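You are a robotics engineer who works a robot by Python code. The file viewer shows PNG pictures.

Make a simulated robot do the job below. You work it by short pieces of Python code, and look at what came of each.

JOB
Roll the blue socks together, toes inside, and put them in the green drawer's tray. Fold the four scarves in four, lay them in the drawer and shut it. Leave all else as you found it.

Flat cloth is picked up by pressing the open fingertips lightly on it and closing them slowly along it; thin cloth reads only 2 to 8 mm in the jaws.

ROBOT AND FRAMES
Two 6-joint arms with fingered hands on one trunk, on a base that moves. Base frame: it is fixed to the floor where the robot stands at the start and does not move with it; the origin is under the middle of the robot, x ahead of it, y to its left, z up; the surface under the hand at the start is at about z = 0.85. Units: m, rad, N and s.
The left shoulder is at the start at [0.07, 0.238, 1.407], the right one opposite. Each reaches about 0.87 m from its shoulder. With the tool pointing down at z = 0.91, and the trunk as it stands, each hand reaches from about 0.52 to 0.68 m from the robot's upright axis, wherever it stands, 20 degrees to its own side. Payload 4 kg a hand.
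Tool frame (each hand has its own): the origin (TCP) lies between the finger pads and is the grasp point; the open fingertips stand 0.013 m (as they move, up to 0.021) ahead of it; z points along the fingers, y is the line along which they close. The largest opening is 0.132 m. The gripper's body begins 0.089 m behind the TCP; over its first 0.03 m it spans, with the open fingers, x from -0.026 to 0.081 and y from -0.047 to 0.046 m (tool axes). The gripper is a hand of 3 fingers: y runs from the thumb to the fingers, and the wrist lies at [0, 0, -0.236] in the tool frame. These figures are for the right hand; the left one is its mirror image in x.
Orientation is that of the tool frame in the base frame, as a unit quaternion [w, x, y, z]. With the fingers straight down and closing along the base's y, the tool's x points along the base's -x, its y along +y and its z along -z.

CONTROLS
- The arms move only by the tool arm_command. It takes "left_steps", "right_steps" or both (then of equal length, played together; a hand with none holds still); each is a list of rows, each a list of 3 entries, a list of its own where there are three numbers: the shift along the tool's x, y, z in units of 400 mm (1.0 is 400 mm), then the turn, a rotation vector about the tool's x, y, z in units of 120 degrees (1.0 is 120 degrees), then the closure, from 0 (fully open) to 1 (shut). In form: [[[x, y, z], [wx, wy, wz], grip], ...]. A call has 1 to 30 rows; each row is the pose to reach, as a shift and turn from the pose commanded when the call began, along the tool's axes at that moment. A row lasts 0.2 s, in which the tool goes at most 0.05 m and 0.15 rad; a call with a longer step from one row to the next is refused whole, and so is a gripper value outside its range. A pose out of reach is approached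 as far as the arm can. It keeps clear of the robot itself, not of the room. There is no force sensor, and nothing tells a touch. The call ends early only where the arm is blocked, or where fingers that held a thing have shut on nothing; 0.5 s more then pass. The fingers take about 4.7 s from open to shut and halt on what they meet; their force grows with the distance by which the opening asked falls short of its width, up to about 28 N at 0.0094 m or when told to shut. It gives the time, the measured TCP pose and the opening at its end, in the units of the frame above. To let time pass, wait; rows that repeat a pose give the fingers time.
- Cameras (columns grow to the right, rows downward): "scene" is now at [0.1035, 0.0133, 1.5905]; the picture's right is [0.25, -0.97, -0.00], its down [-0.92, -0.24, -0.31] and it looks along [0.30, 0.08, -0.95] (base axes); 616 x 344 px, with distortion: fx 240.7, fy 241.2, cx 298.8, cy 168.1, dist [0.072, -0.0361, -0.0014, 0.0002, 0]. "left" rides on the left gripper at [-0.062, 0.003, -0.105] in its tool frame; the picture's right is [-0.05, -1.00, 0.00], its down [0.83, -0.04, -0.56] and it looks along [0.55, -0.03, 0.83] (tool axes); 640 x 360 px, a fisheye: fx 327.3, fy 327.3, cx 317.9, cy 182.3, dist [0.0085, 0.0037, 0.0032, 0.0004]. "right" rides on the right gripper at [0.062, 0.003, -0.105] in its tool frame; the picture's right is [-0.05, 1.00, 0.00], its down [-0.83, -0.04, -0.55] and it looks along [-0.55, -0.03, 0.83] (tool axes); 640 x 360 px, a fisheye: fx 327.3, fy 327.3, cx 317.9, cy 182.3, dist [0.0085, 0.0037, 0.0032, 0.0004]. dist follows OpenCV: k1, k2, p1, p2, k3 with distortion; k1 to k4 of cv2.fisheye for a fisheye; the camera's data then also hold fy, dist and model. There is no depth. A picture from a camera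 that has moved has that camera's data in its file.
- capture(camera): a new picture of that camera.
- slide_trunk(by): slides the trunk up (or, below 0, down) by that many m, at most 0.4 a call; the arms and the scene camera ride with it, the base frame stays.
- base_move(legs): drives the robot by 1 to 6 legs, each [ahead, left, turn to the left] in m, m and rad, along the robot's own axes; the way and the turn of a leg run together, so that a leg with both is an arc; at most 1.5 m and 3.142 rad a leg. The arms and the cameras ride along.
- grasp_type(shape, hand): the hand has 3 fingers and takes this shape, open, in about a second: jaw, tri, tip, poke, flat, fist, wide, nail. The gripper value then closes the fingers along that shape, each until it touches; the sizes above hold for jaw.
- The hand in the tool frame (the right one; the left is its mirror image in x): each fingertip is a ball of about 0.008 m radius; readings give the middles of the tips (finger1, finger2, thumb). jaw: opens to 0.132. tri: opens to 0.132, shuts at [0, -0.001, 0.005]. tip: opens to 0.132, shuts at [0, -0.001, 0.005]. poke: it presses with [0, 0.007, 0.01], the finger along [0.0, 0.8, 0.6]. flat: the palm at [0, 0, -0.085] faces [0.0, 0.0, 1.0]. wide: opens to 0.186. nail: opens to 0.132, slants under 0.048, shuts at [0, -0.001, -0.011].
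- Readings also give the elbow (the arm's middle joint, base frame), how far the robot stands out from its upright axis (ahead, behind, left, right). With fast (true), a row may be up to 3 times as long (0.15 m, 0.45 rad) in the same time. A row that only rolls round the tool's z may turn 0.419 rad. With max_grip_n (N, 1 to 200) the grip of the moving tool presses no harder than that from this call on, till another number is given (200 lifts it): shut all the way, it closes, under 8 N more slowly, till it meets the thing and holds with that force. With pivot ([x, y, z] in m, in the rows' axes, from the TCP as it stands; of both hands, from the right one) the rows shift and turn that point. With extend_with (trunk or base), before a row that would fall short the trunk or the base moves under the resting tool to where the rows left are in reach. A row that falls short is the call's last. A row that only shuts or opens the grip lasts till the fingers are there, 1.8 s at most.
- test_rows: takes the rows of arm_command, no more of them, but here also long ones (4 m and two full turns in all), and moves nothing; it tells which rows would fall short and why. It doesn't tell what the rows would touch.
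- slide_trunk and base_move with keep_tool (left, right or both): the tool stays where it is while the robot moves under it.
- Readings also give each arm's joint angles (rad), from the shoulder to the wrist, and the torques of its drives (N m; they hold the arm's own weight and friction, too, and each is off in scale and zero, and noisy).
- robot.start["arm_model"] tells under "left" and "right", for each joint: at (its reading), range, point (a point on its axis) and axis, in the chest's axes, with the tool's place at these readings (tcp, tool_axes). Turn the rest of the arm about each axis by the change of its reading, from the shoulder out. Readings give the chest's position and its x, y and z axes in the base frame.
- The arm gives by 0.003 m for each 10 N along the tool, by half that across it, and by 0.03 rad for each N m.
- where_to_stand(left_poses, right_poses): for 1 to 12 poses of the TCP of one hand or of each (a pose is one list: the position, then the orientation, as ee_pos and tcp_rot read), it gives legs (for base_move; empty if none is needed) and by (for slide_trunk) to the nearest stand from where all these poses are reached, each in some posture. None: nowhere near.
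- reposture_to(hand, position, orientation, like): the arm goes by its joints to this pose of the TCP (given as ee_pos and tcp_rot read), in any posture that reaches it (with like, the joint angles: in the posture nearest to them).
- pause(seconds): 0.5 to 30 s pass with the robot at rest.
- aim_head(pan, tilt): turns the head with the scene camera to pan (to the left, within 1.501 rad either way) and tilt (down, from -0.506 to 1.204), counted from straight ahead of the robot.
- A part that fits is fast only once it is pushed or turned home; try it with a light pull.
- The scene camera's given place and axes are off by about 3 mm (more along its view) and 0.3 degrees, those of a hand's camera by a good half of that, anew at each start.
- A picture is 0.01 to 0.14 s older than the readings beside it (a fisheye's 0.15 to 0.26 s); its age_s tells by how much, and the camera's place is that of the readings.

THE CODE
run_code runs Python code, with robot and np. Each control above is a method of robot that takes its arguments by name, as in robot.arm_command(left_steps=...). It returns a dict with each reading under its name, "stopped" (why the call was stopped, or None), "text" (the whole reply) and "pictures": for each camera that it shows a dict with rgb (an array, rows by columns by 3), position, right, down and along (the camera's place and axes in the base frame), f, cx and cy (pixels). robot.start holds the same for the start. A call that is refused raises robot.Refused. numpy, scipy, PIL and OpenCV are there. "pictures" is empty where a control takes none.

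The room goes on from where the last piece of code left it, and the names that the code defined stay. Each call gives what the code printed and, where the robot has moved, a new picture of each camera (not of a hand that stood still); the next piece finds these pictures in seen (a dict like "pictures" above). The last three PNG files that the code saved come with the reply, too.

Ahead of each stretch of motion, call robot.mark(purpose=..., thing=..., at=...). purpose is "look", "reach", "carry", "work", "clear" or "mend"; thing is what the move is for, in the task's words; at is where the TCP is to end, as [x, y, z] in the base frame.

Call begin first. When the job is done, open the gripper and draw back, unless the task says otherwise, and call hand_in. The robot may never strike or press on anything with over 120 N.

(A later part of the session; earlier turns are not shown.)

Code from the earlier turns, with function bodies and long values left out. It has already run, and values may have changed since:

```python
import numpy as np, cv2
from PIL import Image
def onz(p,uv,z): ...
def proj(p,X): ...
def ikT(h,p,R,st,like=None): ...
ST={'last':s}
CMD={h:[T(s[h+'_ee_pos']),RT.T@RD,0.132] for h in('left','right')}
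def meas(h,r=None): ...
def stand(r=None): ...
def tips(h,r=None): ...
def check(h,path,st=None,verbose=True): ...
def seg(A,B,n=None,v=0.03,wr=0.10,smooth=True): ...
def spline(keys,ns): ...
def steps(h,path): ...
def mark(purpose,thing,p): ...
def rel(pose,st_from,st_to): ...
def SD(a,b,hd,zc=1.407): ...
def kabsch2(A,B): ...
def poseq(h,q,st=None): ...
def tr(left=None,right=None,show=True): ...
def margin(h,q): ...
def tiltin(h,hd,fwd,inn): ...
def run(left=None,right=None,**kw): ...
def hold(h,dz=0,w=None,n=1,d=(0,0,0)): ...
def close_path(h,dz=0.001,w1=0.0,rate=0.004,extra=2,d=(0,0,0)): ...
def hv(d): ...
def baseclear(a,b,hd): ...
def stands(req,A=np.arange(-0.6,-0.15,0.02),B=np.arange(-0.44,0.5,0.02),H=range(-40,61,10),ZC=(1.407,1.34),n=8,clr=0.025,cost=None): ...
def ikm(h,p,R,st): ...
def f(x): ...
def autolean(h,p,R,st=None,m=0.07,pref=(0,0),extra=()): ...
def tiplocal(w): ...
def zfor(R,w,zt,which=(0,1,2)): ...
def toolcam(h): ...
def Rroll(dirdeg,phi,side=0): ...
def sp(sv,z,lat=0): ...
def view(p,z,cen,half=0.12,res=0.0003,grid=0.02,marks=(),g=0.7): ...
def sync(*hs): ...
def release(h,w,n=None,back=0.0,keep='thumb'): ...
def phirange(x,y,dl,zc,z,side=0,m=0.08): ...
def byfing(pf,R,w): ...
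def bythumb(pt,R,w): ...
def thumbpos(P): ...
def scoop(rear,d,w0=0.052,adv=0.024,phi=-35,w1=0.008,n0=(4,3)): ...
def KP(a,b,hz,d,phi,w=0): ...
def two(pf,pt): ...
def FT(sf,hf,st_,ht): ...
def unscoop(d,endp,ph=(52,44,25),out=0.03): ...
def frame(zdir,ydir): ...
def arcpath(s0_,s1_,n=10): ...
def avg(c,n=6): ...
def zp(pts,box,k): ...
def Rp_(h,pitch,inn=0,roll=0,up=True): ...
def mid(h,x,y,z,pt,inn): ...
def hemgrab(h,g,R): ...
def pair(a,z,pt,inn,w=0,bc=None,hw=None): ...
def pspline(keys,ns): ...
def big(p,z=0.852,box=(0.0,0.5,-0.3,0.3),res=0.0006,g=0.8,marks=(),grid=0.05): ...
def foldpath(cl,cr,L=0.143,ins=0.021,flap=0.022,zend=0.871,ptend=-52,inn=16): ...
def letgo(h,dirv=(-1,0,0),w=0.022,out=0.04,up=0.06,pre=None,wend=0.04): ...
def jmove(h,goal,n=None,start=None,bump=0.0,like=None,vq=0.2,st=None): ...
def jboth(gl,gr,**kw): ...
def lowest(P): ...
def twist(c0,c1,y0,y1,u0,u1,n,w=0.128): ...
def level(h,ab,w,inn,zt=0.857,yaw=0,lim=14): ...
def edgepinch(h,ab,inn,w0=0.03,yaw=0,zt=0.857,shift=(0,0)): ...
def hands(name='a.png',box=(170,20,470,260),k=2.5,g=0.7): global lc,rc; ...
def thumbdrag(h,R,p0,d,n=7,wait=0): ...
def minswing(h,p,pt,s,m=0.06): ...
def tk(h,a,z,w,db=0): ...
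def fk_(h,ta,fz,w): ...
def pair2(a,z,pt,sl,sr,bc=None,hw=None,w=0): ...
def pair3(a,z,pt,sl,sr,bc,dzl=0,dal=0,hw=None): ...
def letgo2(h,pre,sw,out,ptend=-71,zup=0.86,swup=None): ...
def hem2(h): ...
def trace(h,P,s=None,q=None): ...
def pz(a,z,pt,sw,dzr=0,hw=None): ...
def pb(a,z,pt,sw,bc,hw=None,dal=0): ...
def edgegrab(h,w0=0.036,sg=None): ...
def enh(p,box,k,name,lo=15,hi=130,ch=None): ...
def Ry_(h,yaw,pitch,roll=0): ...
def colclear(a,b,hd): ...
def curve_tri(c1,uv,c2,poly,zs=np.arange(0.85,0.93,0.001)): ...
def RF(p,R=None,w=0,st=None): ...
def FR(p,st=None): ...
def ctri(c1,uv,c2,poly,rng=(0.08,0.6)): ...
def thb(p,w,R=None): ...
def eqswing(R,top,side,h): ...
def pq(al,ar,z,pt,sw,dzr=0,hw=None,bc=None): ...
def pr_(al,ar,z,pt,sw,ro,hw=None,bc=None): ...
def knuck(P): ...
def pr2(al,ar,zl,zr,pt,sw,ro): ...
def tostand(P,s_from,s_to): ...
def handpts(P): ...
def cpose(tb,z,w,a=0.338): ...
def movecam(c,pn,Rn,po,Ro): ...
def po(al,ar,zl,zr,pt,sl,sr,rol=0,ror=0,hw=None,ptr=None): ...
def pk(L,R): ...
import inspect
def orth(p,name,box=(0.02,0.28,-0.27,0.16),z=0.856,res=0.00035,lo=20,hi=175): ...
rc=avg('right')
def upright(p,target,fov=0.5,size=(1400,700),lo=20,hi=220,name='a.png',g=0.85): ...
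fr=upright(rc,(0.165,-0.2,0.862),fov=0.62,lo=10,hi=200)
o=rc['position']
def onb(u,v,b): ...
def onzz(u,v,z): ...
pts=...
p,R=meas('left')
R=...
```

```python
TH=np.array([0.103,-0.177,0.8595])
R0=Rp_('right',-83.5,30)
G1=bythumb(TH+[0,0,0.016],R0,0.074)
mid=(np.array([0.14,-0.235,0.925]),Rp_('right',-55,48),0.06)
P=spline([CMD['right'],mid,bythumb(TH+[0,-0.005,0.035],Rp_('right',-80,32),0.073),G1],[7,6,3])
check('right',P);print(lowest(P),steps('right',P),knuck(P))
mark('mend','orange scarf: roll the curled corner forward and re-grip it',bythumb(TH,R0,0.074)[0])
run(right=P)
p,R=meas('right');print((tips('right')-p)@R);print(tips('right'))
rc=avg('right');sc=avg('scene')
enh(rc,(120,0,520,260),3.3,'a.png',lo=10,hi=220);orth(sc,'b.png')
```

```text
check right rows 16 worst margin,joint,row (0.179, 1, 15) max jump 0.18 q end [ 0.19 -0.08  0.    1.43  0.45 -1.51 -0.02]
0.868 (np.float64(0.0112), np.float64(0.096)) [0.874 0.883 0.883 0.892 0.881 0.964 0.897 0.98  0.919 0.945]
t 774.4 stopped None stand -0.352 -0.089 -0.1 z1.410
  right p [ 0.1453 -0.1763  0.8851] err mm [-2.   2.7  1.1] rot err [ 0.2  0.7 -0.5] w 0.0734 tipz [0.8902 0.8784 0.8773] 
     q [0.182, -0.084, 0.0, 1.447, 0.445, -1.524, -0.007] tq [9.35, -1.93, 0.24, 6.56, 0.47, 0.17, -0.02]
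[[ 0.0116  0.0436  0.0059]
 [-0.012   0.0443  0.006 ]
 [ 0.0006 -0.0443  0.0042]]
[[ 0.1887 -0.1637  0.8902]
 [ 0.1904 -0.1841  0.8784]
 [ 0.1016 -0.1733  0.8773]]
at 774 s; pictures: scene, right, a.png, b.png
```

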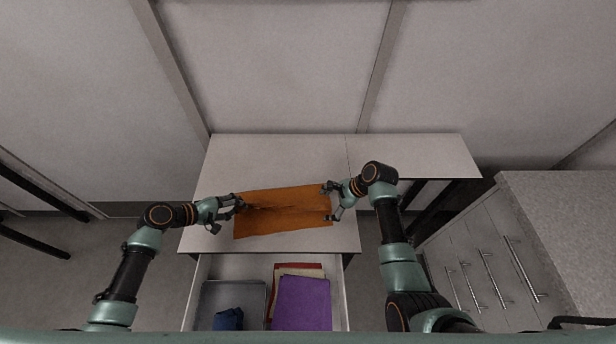

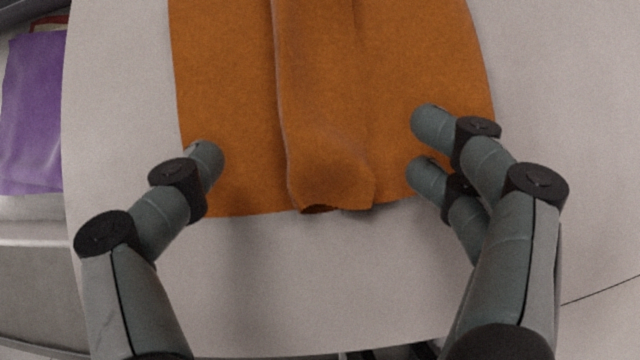

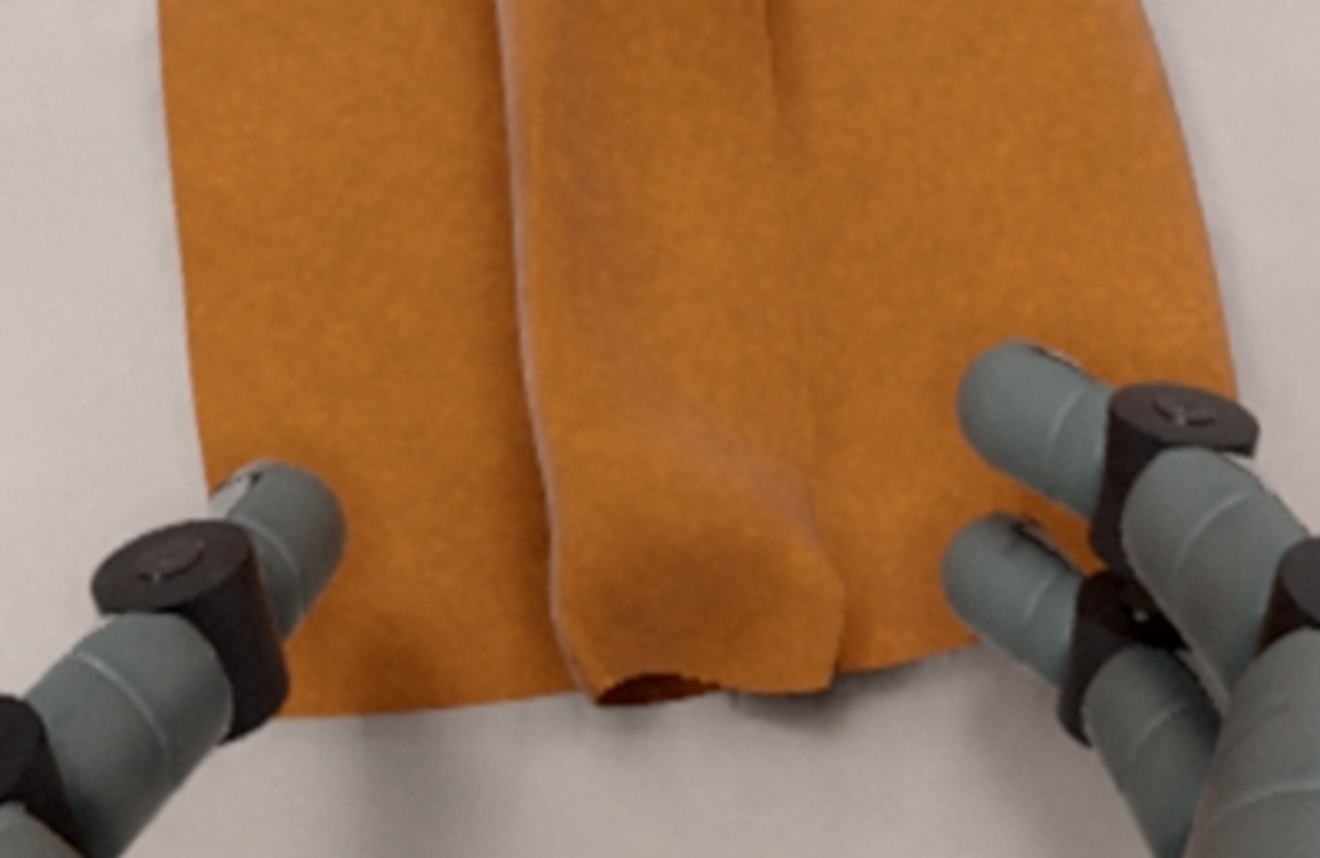

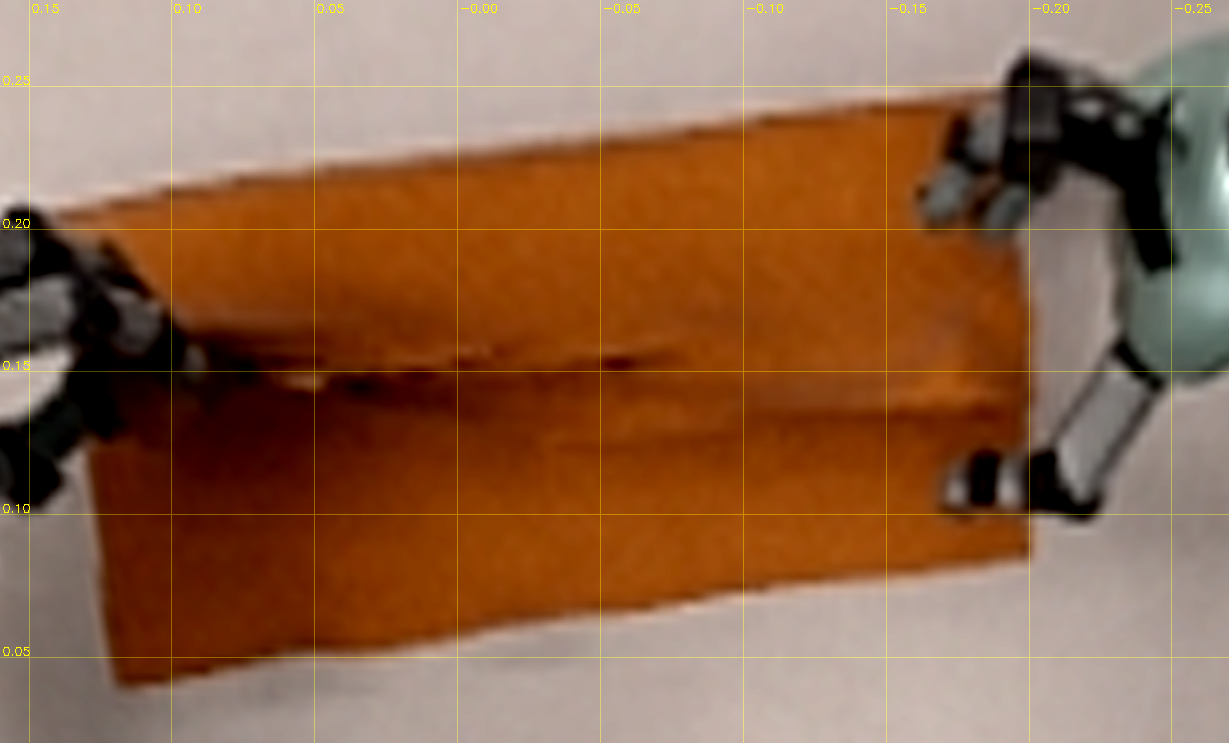

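```python
TH=np.array([0.104,-0.181,0.8570])
def swp(w,dz=0.0038,sw=30):
    ph=np.degrees(np.arcsin((dz+0.012*np.sin(np.radians(sw))+0.0013)/(w+0.016)))+0.7
    return bythumb(TH,Rp_('right',-90+ph,sw),w)
P=seg(CMD['right'],swp(0.074),n=4)+[swp(w) for w in np.linspace(0.074,0.036,9)[1:]]
check('right',P)
run(right=P)
print(tips('right'))
rc=avg('right');sc=avg('scene')
enh(rc,(120,0,520,260),3.3,'a.png',lo=10,hi=220);orth(sc,'b.png')
```

```text
check right rows 12 worst margin,joint,row (0.188, 1, 0) max jump 0.02 q end [ 0.06 -0.07  0.    1.52  0.46 -1.38 -0.11]
t 777.2 stopped None stand -0.353 -0.089 -0.1 z1.410
  right p [ 0.1263 -0.1798  0.8694] err mm [-2.3  3.2  3.2] rot err [ 0.3  0.8 -0.8] w 0.0357 tipz [0.8763 0.8635 0.8615] 
     q [0.049, -0.08, 0.0, 1.545, 0.454, -1.395, -0.084] tq [7.58, -1.34, 0.19, 5.32, 0.38, -0.1, 0.01]
[[ 0.15   -0.1668  0.8763]
 [ 0.153  -0.1879  0.8635]
 [ 0.1024 -0.1778  0.8615]]
at 777 s; pictures: scene, right, a.png, b.png
```

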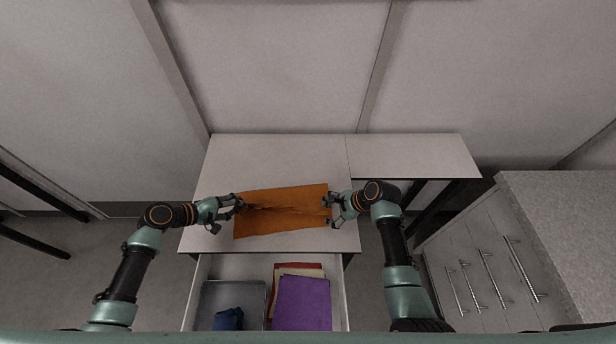

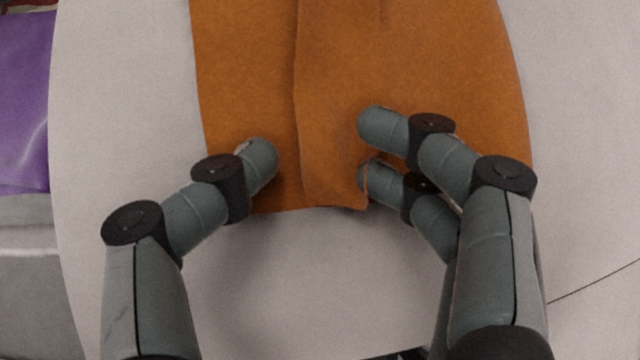

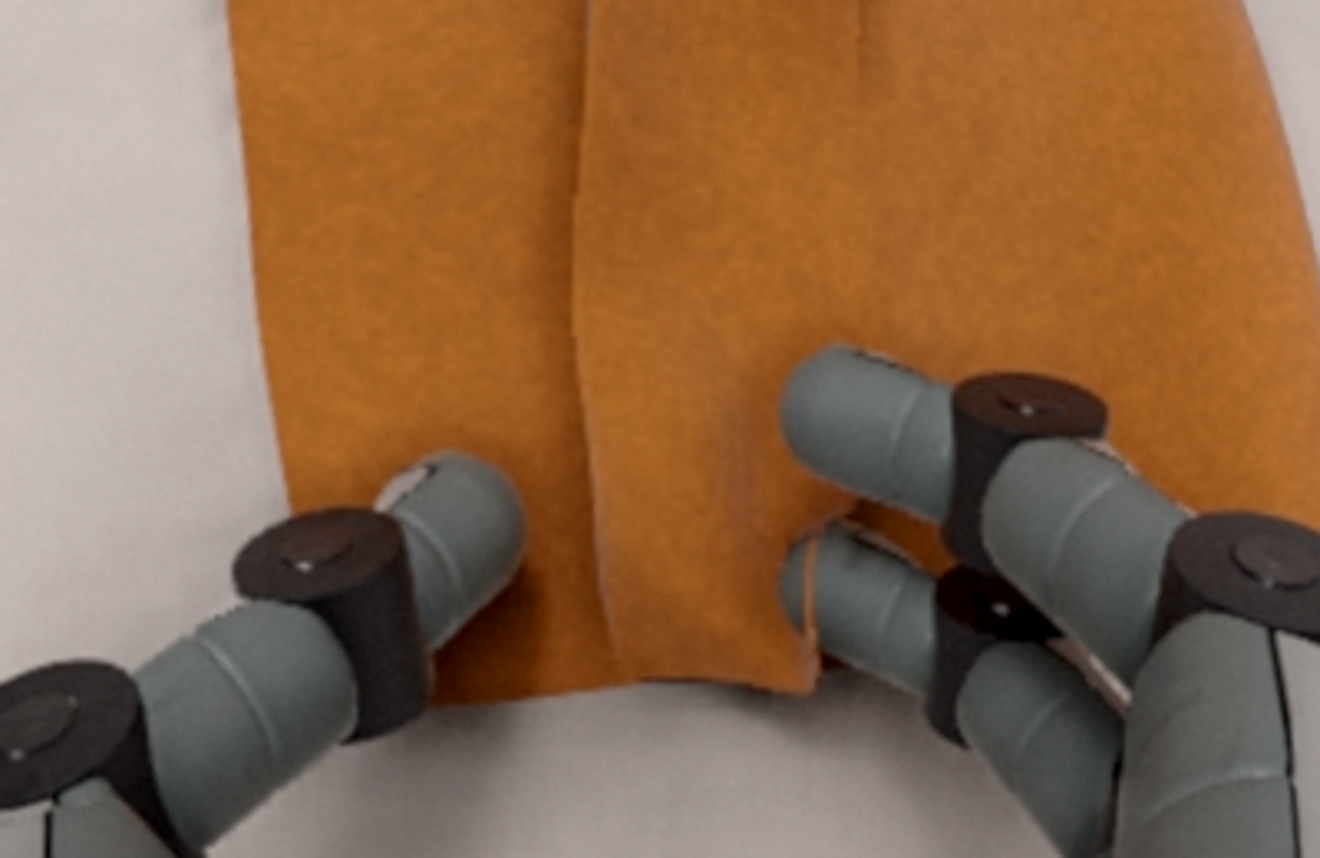

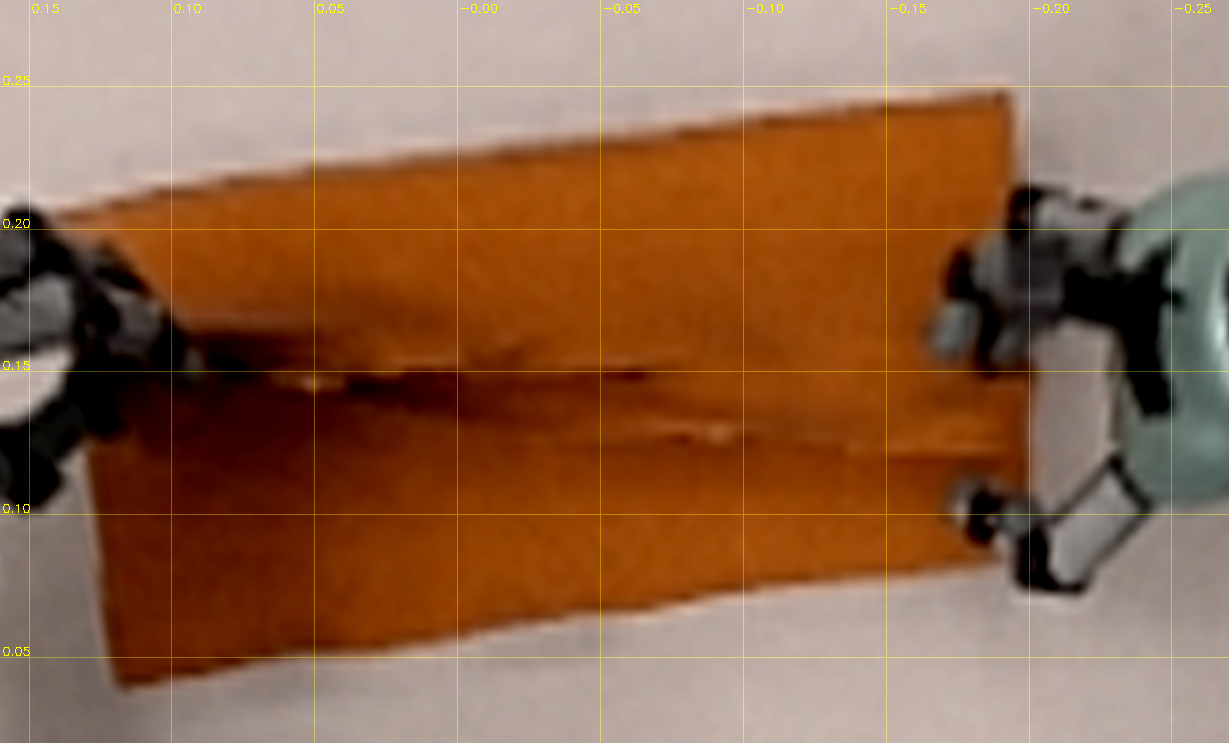

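```python
P=[]
for u in np.linspace(0,1,5)[1:]:
    TH=np.array([0.104,-0.181,0.8570+0.0015*u])
    P.append(swp(0.036-0.016*u,dz=0.0038+0.004*u))
check('right',P);print(steps('right',P))
run(right=P)
print(tips('right'))
rc=avg('right');sc=avg('scene')
enh(rc,(180,20,460,240),4.5,'a.png',lo=10,hi=200);orth(sc,'b.png')
```

```text
check right rows 4 worst margin,joint,row (0.176, 1, 3) max jump 0.07 q end [-0.1  -0.08  0.    1.65  0.5  -1.18 -0.25]
(np.float64(0.0027), np.float64(0.073))
t 778.6 stopped None stand -0.353 -0.089 -0.1 z1.410
  right p [ 0.1161 -0.18    0.871 ] err mm [-2.6  3.   1.6] rot err [ 0.3  1.1 -0.6] w 0.0174 tipz [0.8797 0.8673 0.8623] 
     q [-0.108, -0.093, 0.0, 1.672, 0.478, -1.197, -0.227] tq [6.56, -2.36, 0.15, 6.42, 0.56, 0.36, 0.02]
[[ 0.1303 -0.1672  0.8797]
 [ 0.1334 -0.188   0.8673]
 [ 0.1022 -0.179   0.8623]]
at 779 s; pictures: scene, right, a.png, b.png
```

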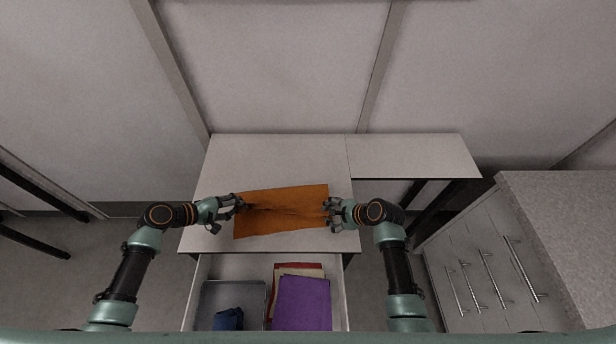

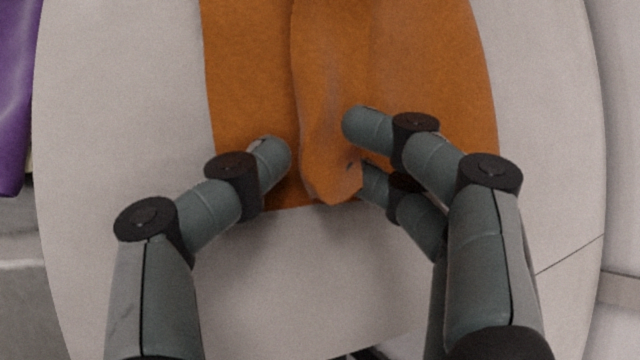

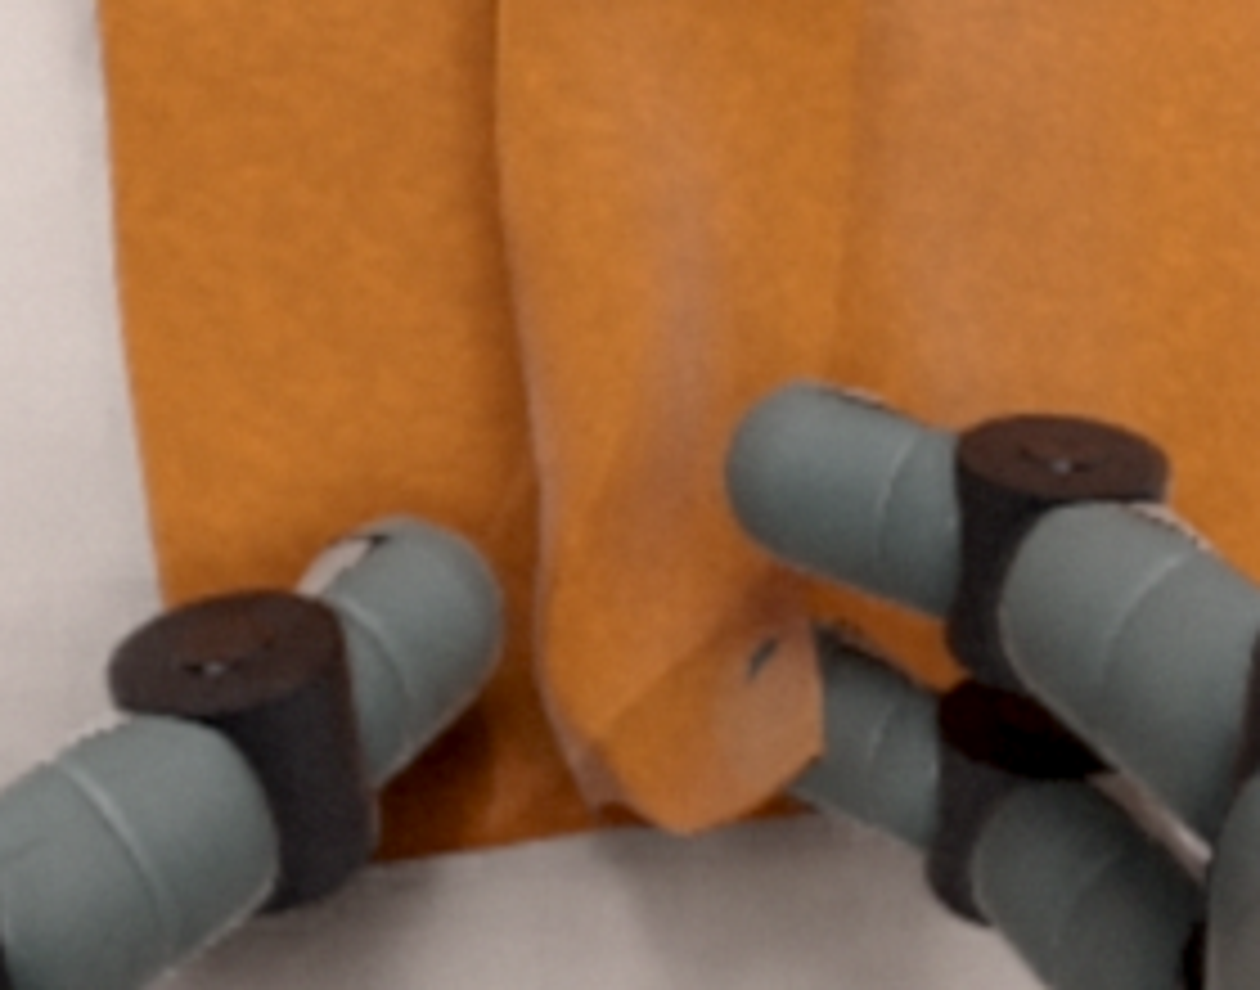

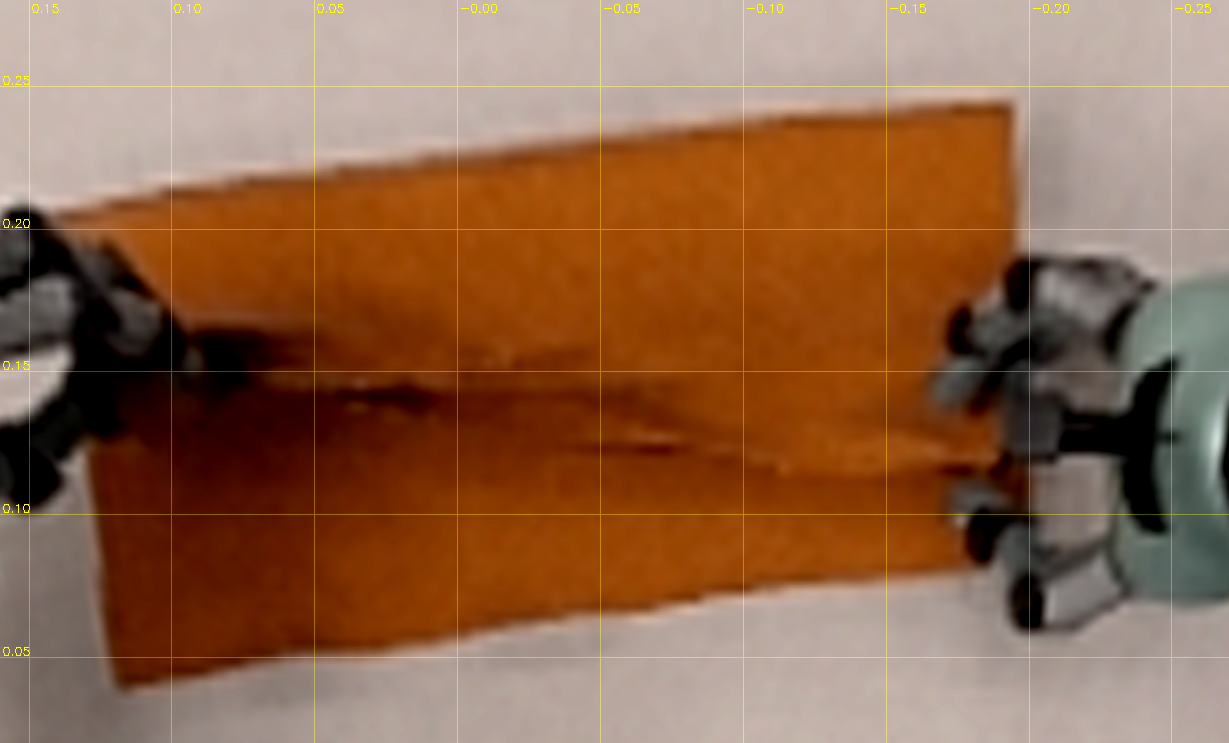

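```python
from scipy.optimize import least_squares
def byFT(F,ta,tz,sw=30):
    F=np.array(F)
    def mk(x):
        R=Rp_('right',x[0],sw);L=tiplocal(x[1]);p=F-R@L[1];return p,R,p+R@L[2]
    s=least_squares(lambda x:(mk(x)[2][[0,2]]-[ta,tz])*1000,[-70,0.02],x_scale=[10,0.01])
    p,R,_=mk(s.x);return (p,R,float(s.x[1]))
c=CMD['right'];Tc=c[0]+tiplocal(c[2])@c[1].T;print(Tc)
F=Tc[1].copy()
P=[byFT(F,0.1,0.862),byFT(F,0.095,0.863),byFT(F+[0,0,-0.0005],0.091,0.8615),byFT(F+[0,0,-0.001],0.090,0.8585),byFT(F+[0,0,-0.001],0.090,0.8575)]
for u in np.linspace(0,1,6)[1:]: P.append(byFT(F+[-0.018*u,0.001*u,-0.001-0.0015*u],0.090,0.8575,30-4*u))
check('right',P);print(steps('right',P),[round(x[2],4) for x in P])
run(right=P)
print(tips('right'))
rc=avg('right');sc=avg('scene')
enh(rc,(180,20,460,240),4.5,'a.png',lo=10,hi=200);orth(sc,'b.png')
```

```text
[[ 0.1343 -0.1701  0.8786]
 [ 0.1394 -0.1909  0.8678]
 [ 0.104  -0.181   0.8585]]
 check right rows 10 worst margin,joint,row (0.056, 1, 9) max jump 0.06 q end [-0.15 -0.14  0.    1.72  0.36 -1.19 -0.22]
(np.float64(0.0024), np.float64(0.126)) [0.0233, 0.0282, 0.0323, 0.0337, 0.0338, 0.0302, 0.0266, 0.023, 0.0194, 0.0158]
t 781.9 stopped None stand -0.353 -0.089 -0.1 z1.410
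  right p [ 0.1006 -0.1784  0.8707] err mm [-2.3  2.9  3.2] rot err [ 0.1  0.9 -0.6] w 0.014 tipz [0.8773 0.8686 0.8608] 
     q [-0.164, -0.155, 0.0, 1.742, 0.346, -1.208, -0.206] tq [3.78, -2.47, 0.18, 5.72, 0.25, 0.09, -0.04]
[[ 0.1149 -0.1648  0.8773]
 [ 0.1193 -0.1872  0.8686]
 [ 0.0886 -0.1764  0.8608]]
at 782 s; pictures: scene, right, a.png, b.png
```

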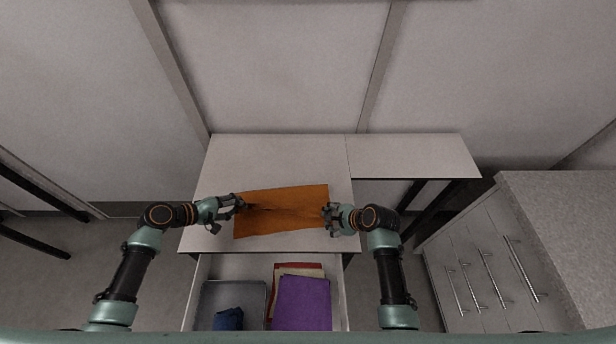

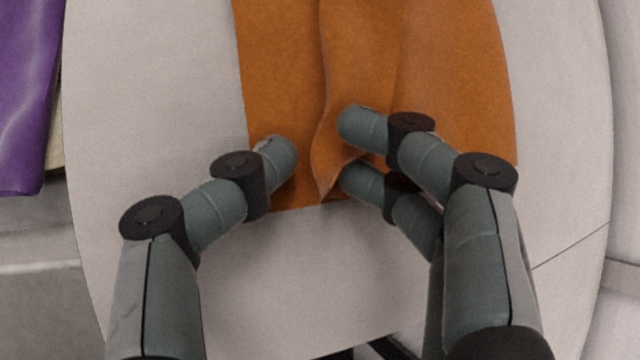

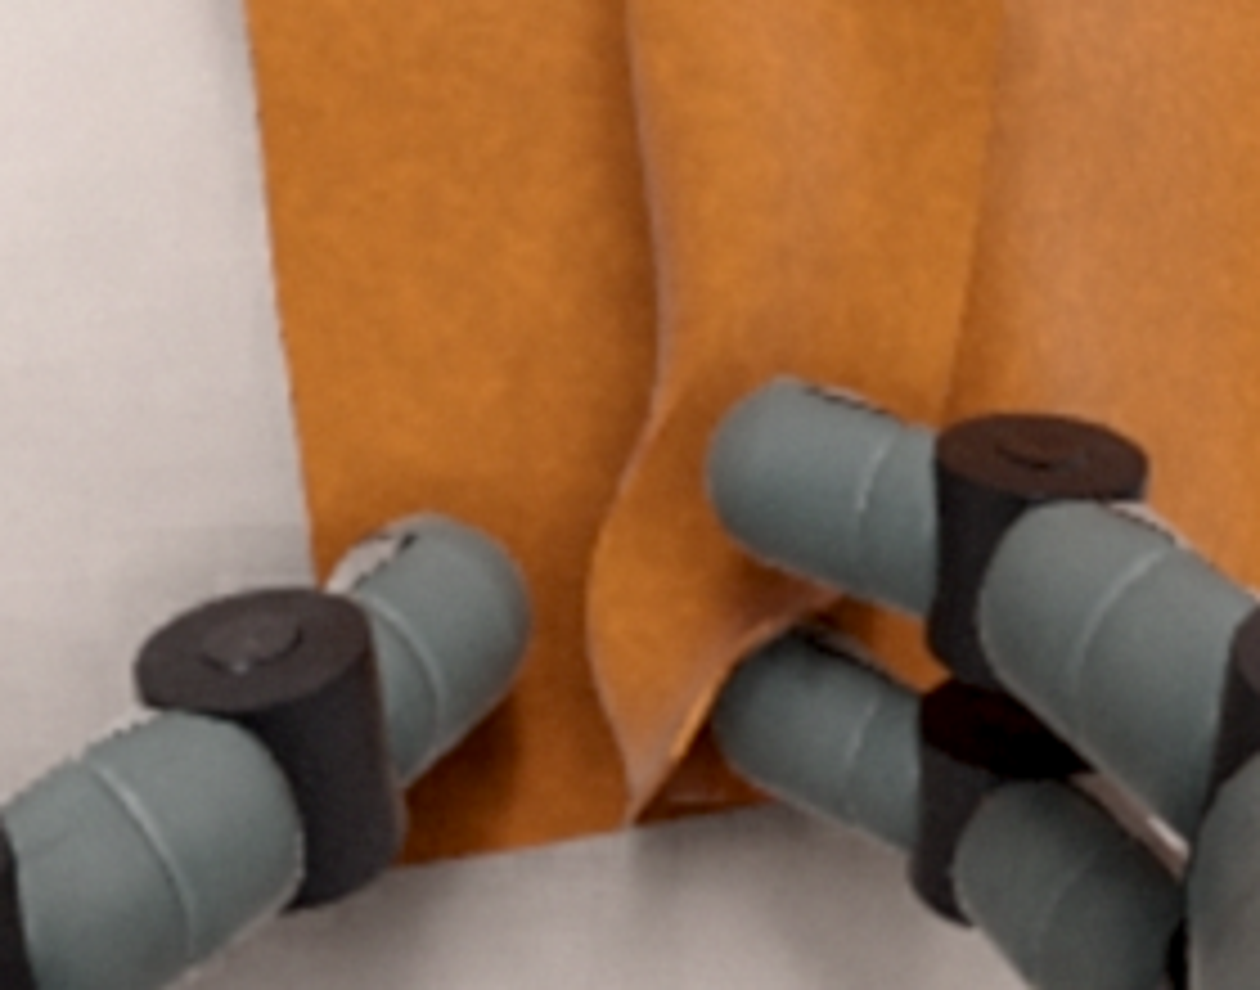

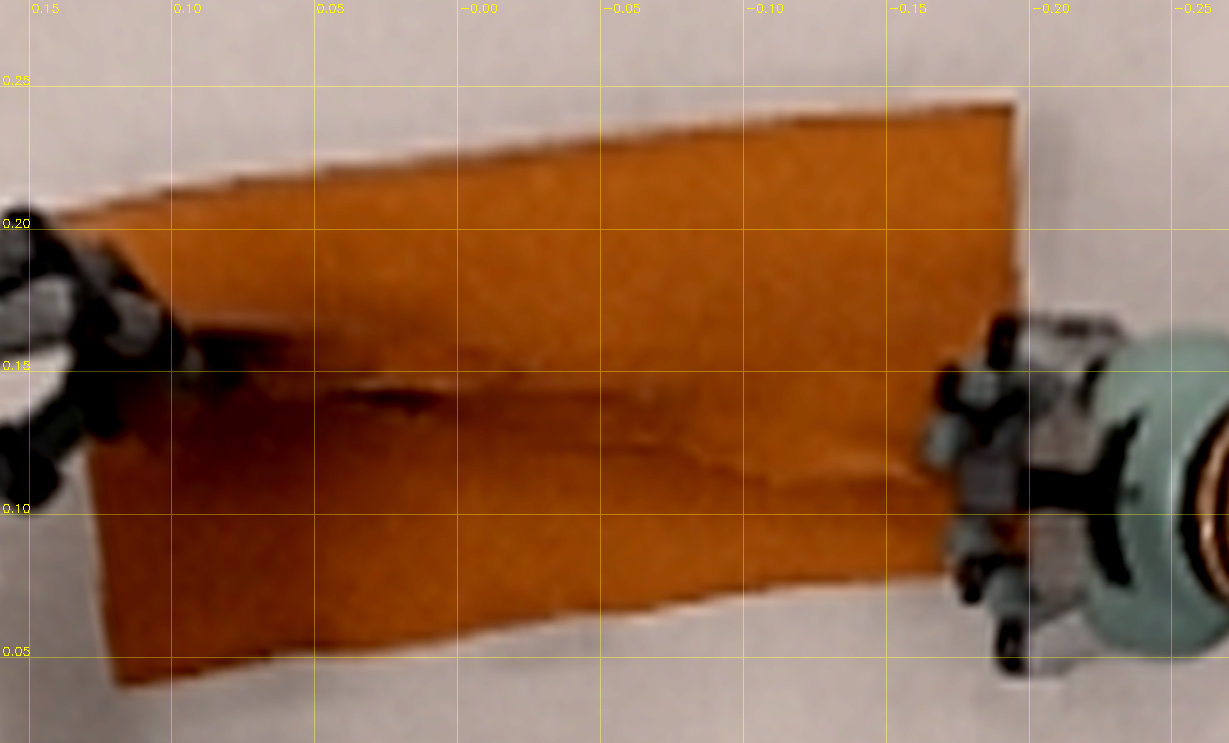

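```python
c=CMD['right'];Tc=c[0]+tiplocal(c[2])@c[1].T;print(Tc)
F=np.array([0.126,-0.1885,0.8638])
def byF(F,pt,sw,w):
    R=Rp_('right',pt,sw);return (np.array(F)-R@tiplocal(max(w,0.0))[1],R,w)
K=[c,byF(F+[-0.002,0,0.0012],-71,28,0.0158),byF(F,-77,30,0.0158)]
P=spline(K,[2,2])+[byF(F,-77,30,w) for w in(0.0105,0.0055,0.0)];P+=[P[-1]]*2
for x in P: print(np.round(x[0]+tiplocal(x[2])@x[1].T,4)[1:].tolist())
check('right',P);print(steps('right',P))
run(right=P)
print(tips('right'))
rc=avg('right');sc=avg('scene')
enh(rc,(180,20,460,240),4.5,'a.png',lo=10,hi=200);orth(sc,'b.png')
```

```text
[[ 0.117  -0.1683  0.8748]
 [ 0.1214 -0.1899  0.8653]
 [ 0.09   -0.1795  0.8575]]
[[0.1228, -0.189, 0.8653], [0.0909, -0.1787, 0.8593]]
[[0.124, -0.1885, 0.865], [0.0918, -0.1784, 0.8608]]
[[0.1251, -0.1884, 0.8645], [0.0927, -0.1784, 0.8622]]
[[0.126, -0.1885, 0.8638], [0.0935, -0.1786, 0.8633]]
[[0.126, -0.1885, 0.8638], [0.0986, -0.1786, 0.8645]]
[[0.126, -0.1885, 0.8638], [0.1035, -0.1786, 0.8657]]
[[0.126, -0.1885, 0.8638], [0.1089, -0.1786, 0.8669]]
[[0.126, -0.1885, 0.8638], [0.1089, -0.1786, 0.8669]]
[[0.126, -0.1885, 0.8638], [0.1089, -0.1786, 0.8669]]
 check right rows 9 worst margin,joint,row (0.083, 1, 0) max jump 0.06 q end [ 0.02 -0.08  0.    1.58  0.45 -1.4  -0.1 ]
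(np.float64(0.0028), np.float64(0.055))
t 784.1 stopped None stand -0.352 -0.089 -0.1 z1.410
  right p [ 0.1139 -0.178   0.8742] err mm [-1.9  2.6  2.1] rot err [ 0.3  0.7 -0.7] w 0.0 tipz [0.8756 0.865  0.868 ] 
     q [0.009, -0.091, 0.0, 1.604, 0.442, -1.415, -0.08] tq [7.58, -1.57, 0.18, 6.61, 0.5, 0.23, -0.02]
[[ 0.1172 -0.1636  0.8756]
 [ 0.1202 -0.1852  0.865 ]
 [ 0.1087 -0.1754  0.868 ]]
at 785 s; pictures: scene, right, a.png, b.png
```

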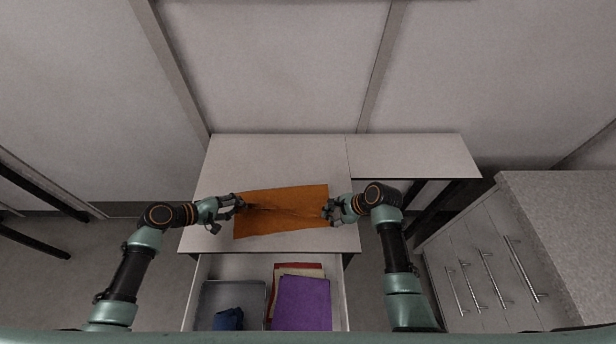

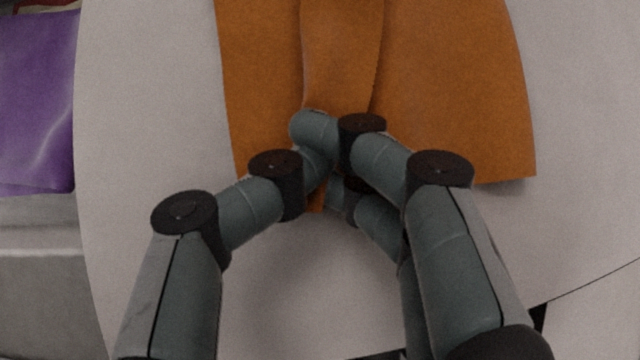

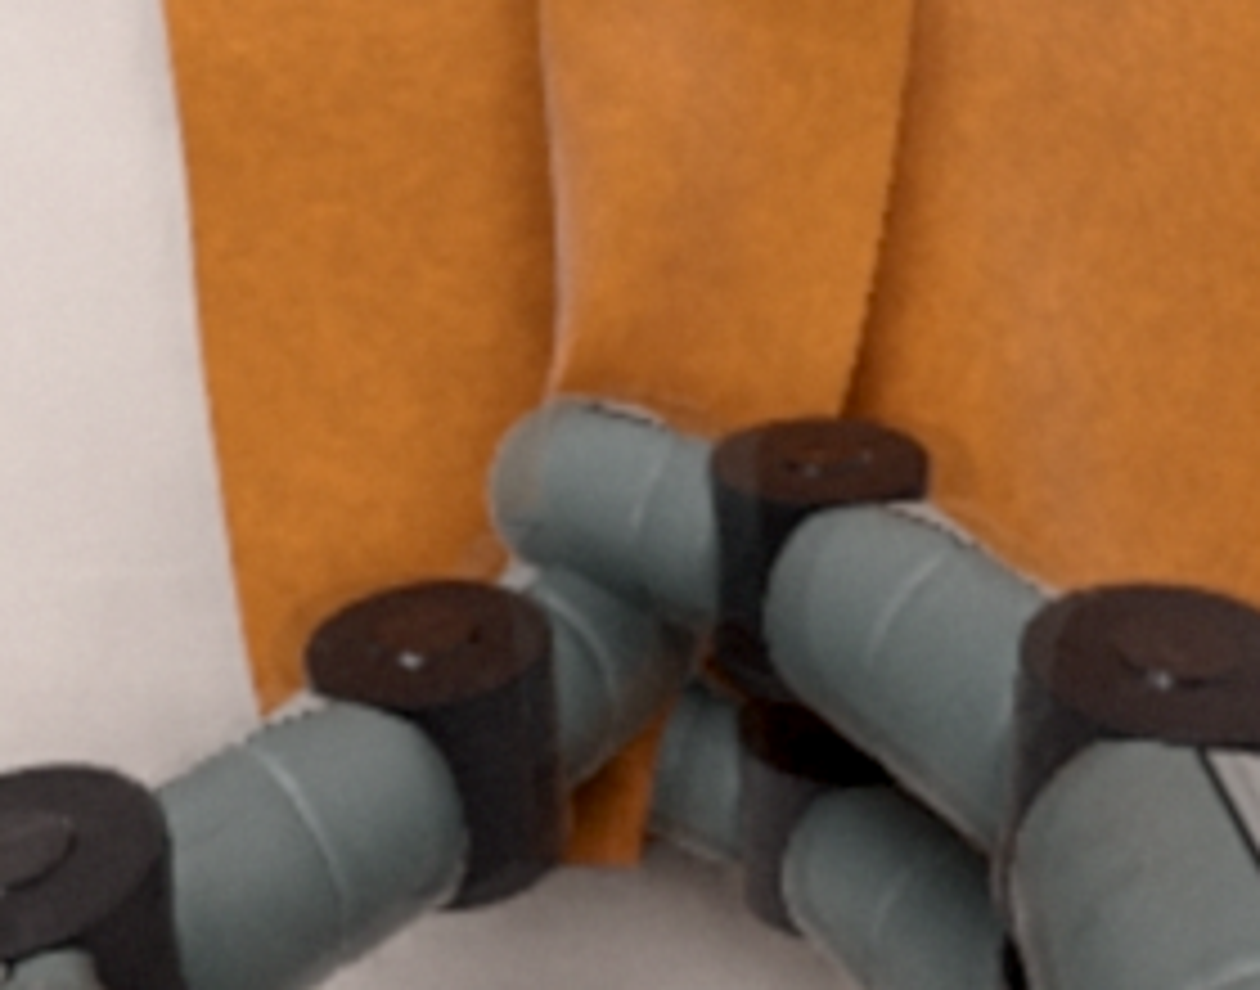

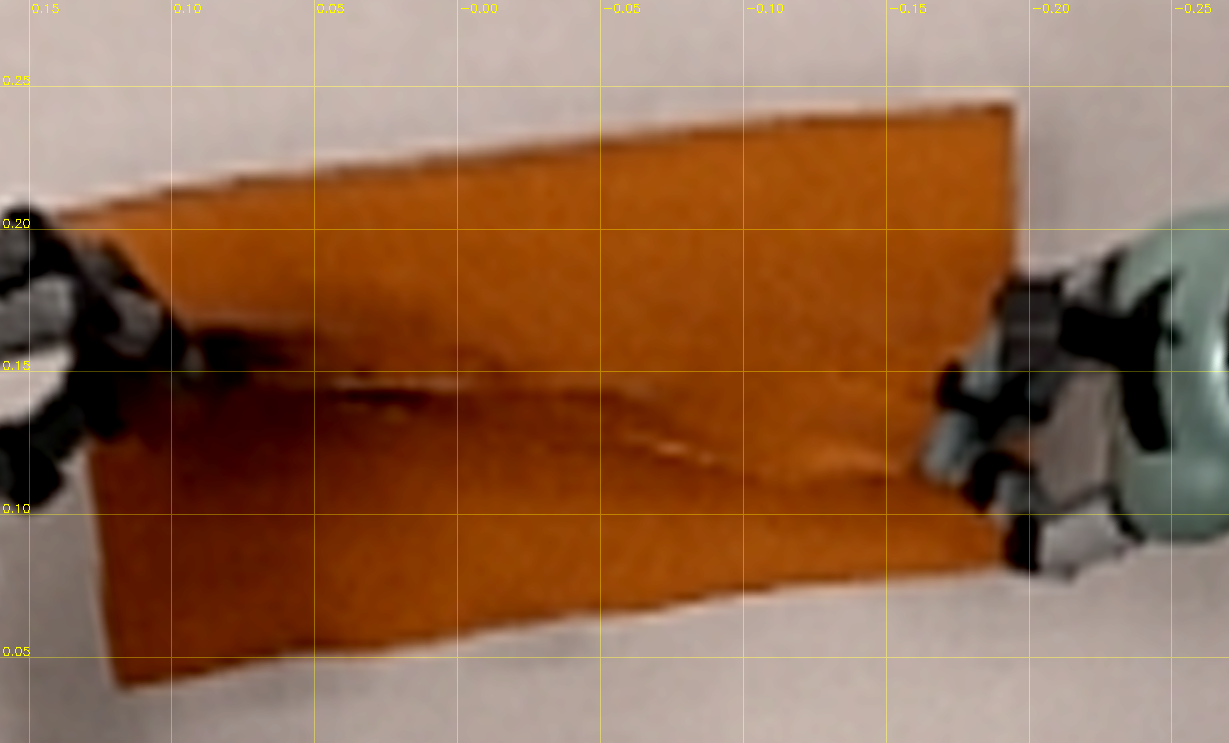

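```python
mark('mend','orange scarf: raise the top edge with both hands',(0.15,-0.184,0.925))
K=[CMD['right'],(np.array([0.130,-0.182,0.897]),Rp_('right',-69,36,5),0),(np.array([0.148,-0.185,0.925]),Rp_('right',-56,42,14),0)]
P=spline(K,[3,4])
check('right',P);print(steps('right',P))
run(right=P)
sc=avg('scene');orth(sc,'b.png')
hands('a.png',box=(120,0,520,300),k=2)
```

```text
check right rows 7 worst margin,joint,row (0.211, 1, 0) max jump 0.10 q end [-0.05  0.05  0.    1.65  0.86 -1.17 -0.64]
(np.float64(0.0099), np.float64(0.091))
t 786.8 stopped None stand -0.352 -0.090 -0.1 z1.410
  right p [ 0.1467 -0.1832  0.9263] err mm [-1.3  1.8  1.3] rot err [ 0.4  0.9 -0.8] w 0.0 tipz [0.9271 0.9181 0.9257] 
     q [-0.056, 0.042, 0.0, 1.672, 0.852, -1.169, -0.609] tq [6.09, -0.12, 0.25, 6.5, 0.91, 0.0, -0.03]
at 791 s; pictures: scene, right, b.png, a.png
```

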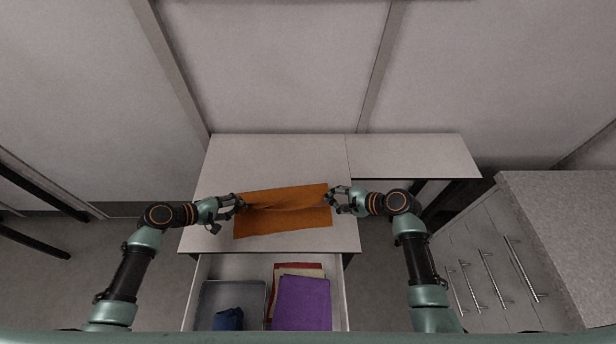

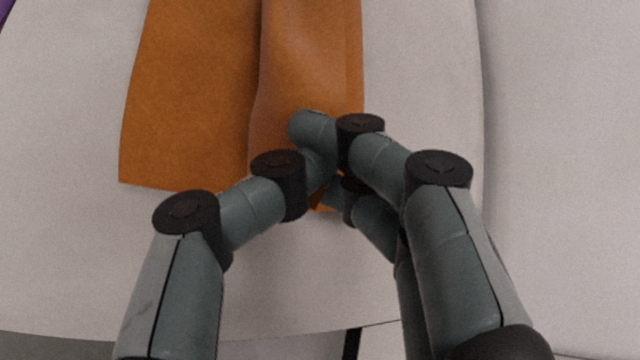

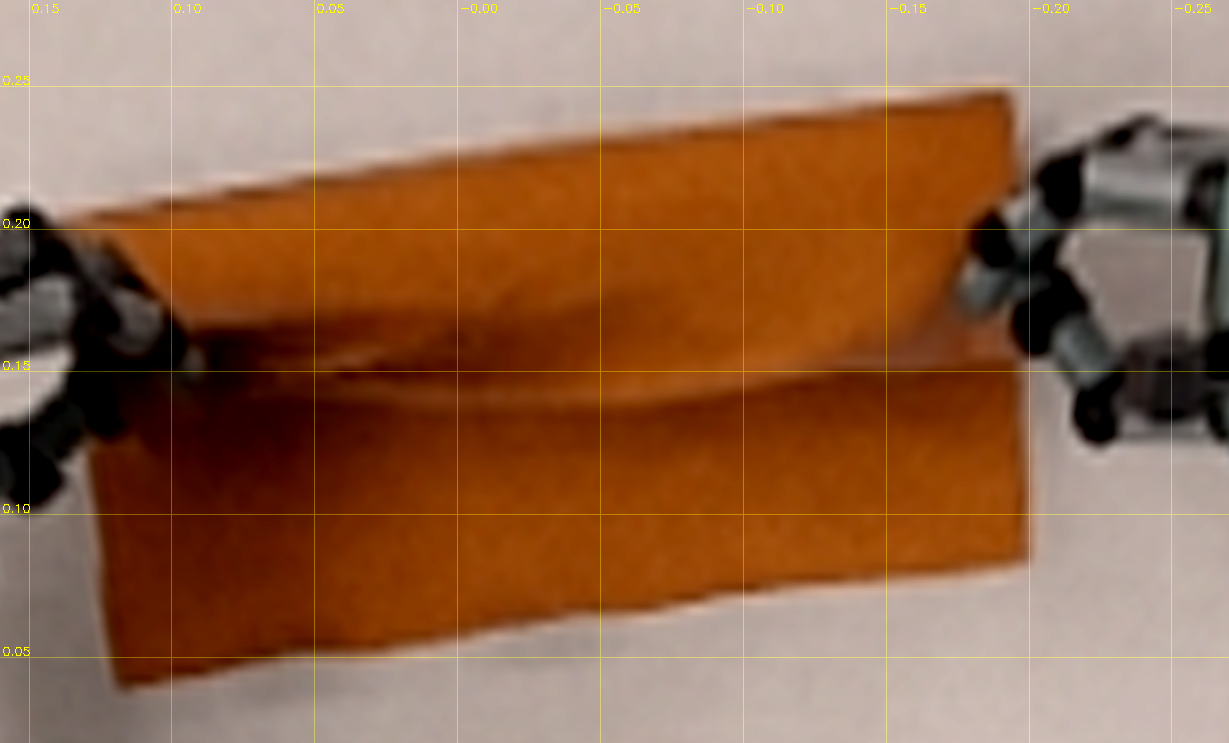

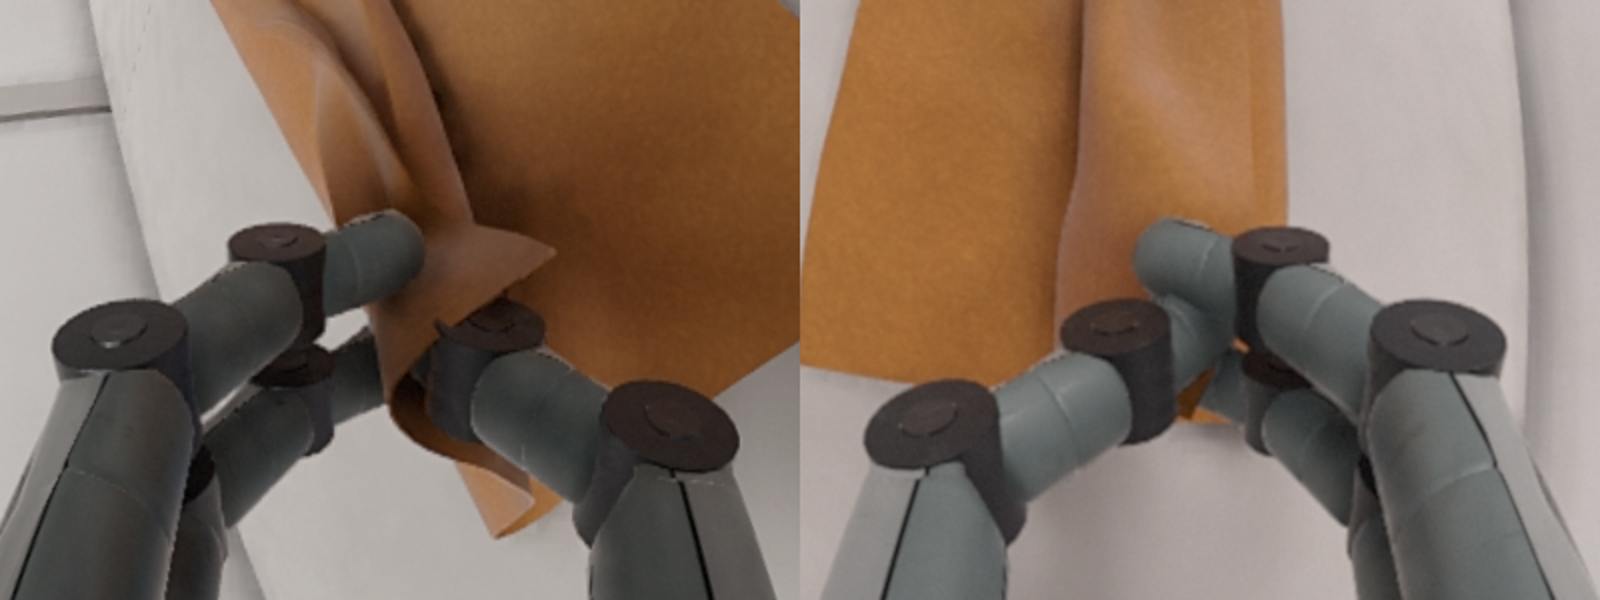

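```python
K=[pk((0.135,0.098,0.948,-48,44,28),(0.160,-0.191,0.948,-50,44,18))]
PL,PR=pspline(K,[5])
check('left',PL);check('right',PR)
run(PL,PR)
sc=avg('scene');orth(sc,'b.png')
hands('a.png',box=(120,0,520,300),k=2)
```

```text
check left rows 5 worst margin,joint,row (0.822, 3, 4) max jump 0.02 q end [-0.14  0.38  0.    1.69  1.28 -1.02 -1.04]
 check right rows 5 worst margin,joint,row (0.446, 1, 0) max jump 0.03 q end [-0.04  0.09  0.    1.67  0.96 -1.12 -0.79]
t 792.5 stopped None stand -0.352 -0.089 -0.1 z1.410
  left p [0.1349 0.1008 0.9476] err mm [-0.1  2.8 -0.4] rot err [ 0.9 -0.1  0.4] w 0.0 tipz [0.9491 0.945  0.942 ] 
     q [-0.154, 0.384, 0.0, 1.712, 1.269, -1.005, -1.028] tq [3.99, 5.71, 0.56, 6.96, 0.87, 0.47, -0.03]
  right p [ 0.159  -0.1894  0.9494] err mm [-1.   1.6  1.4] rot err [ 0.3  0.8 -0.6] w 0.0 tipz [0.9498 0.9434 0.9489] 
     q [-0.052, 0.08, 0.0, 1.693, 0.948, -1.129, -0.756] tq [7.23, -0.27, 0.22, 6.62, 0.59, 0.3, 0.0]
at 793 s; pictures: scene, right, left, b.png, a.png
```

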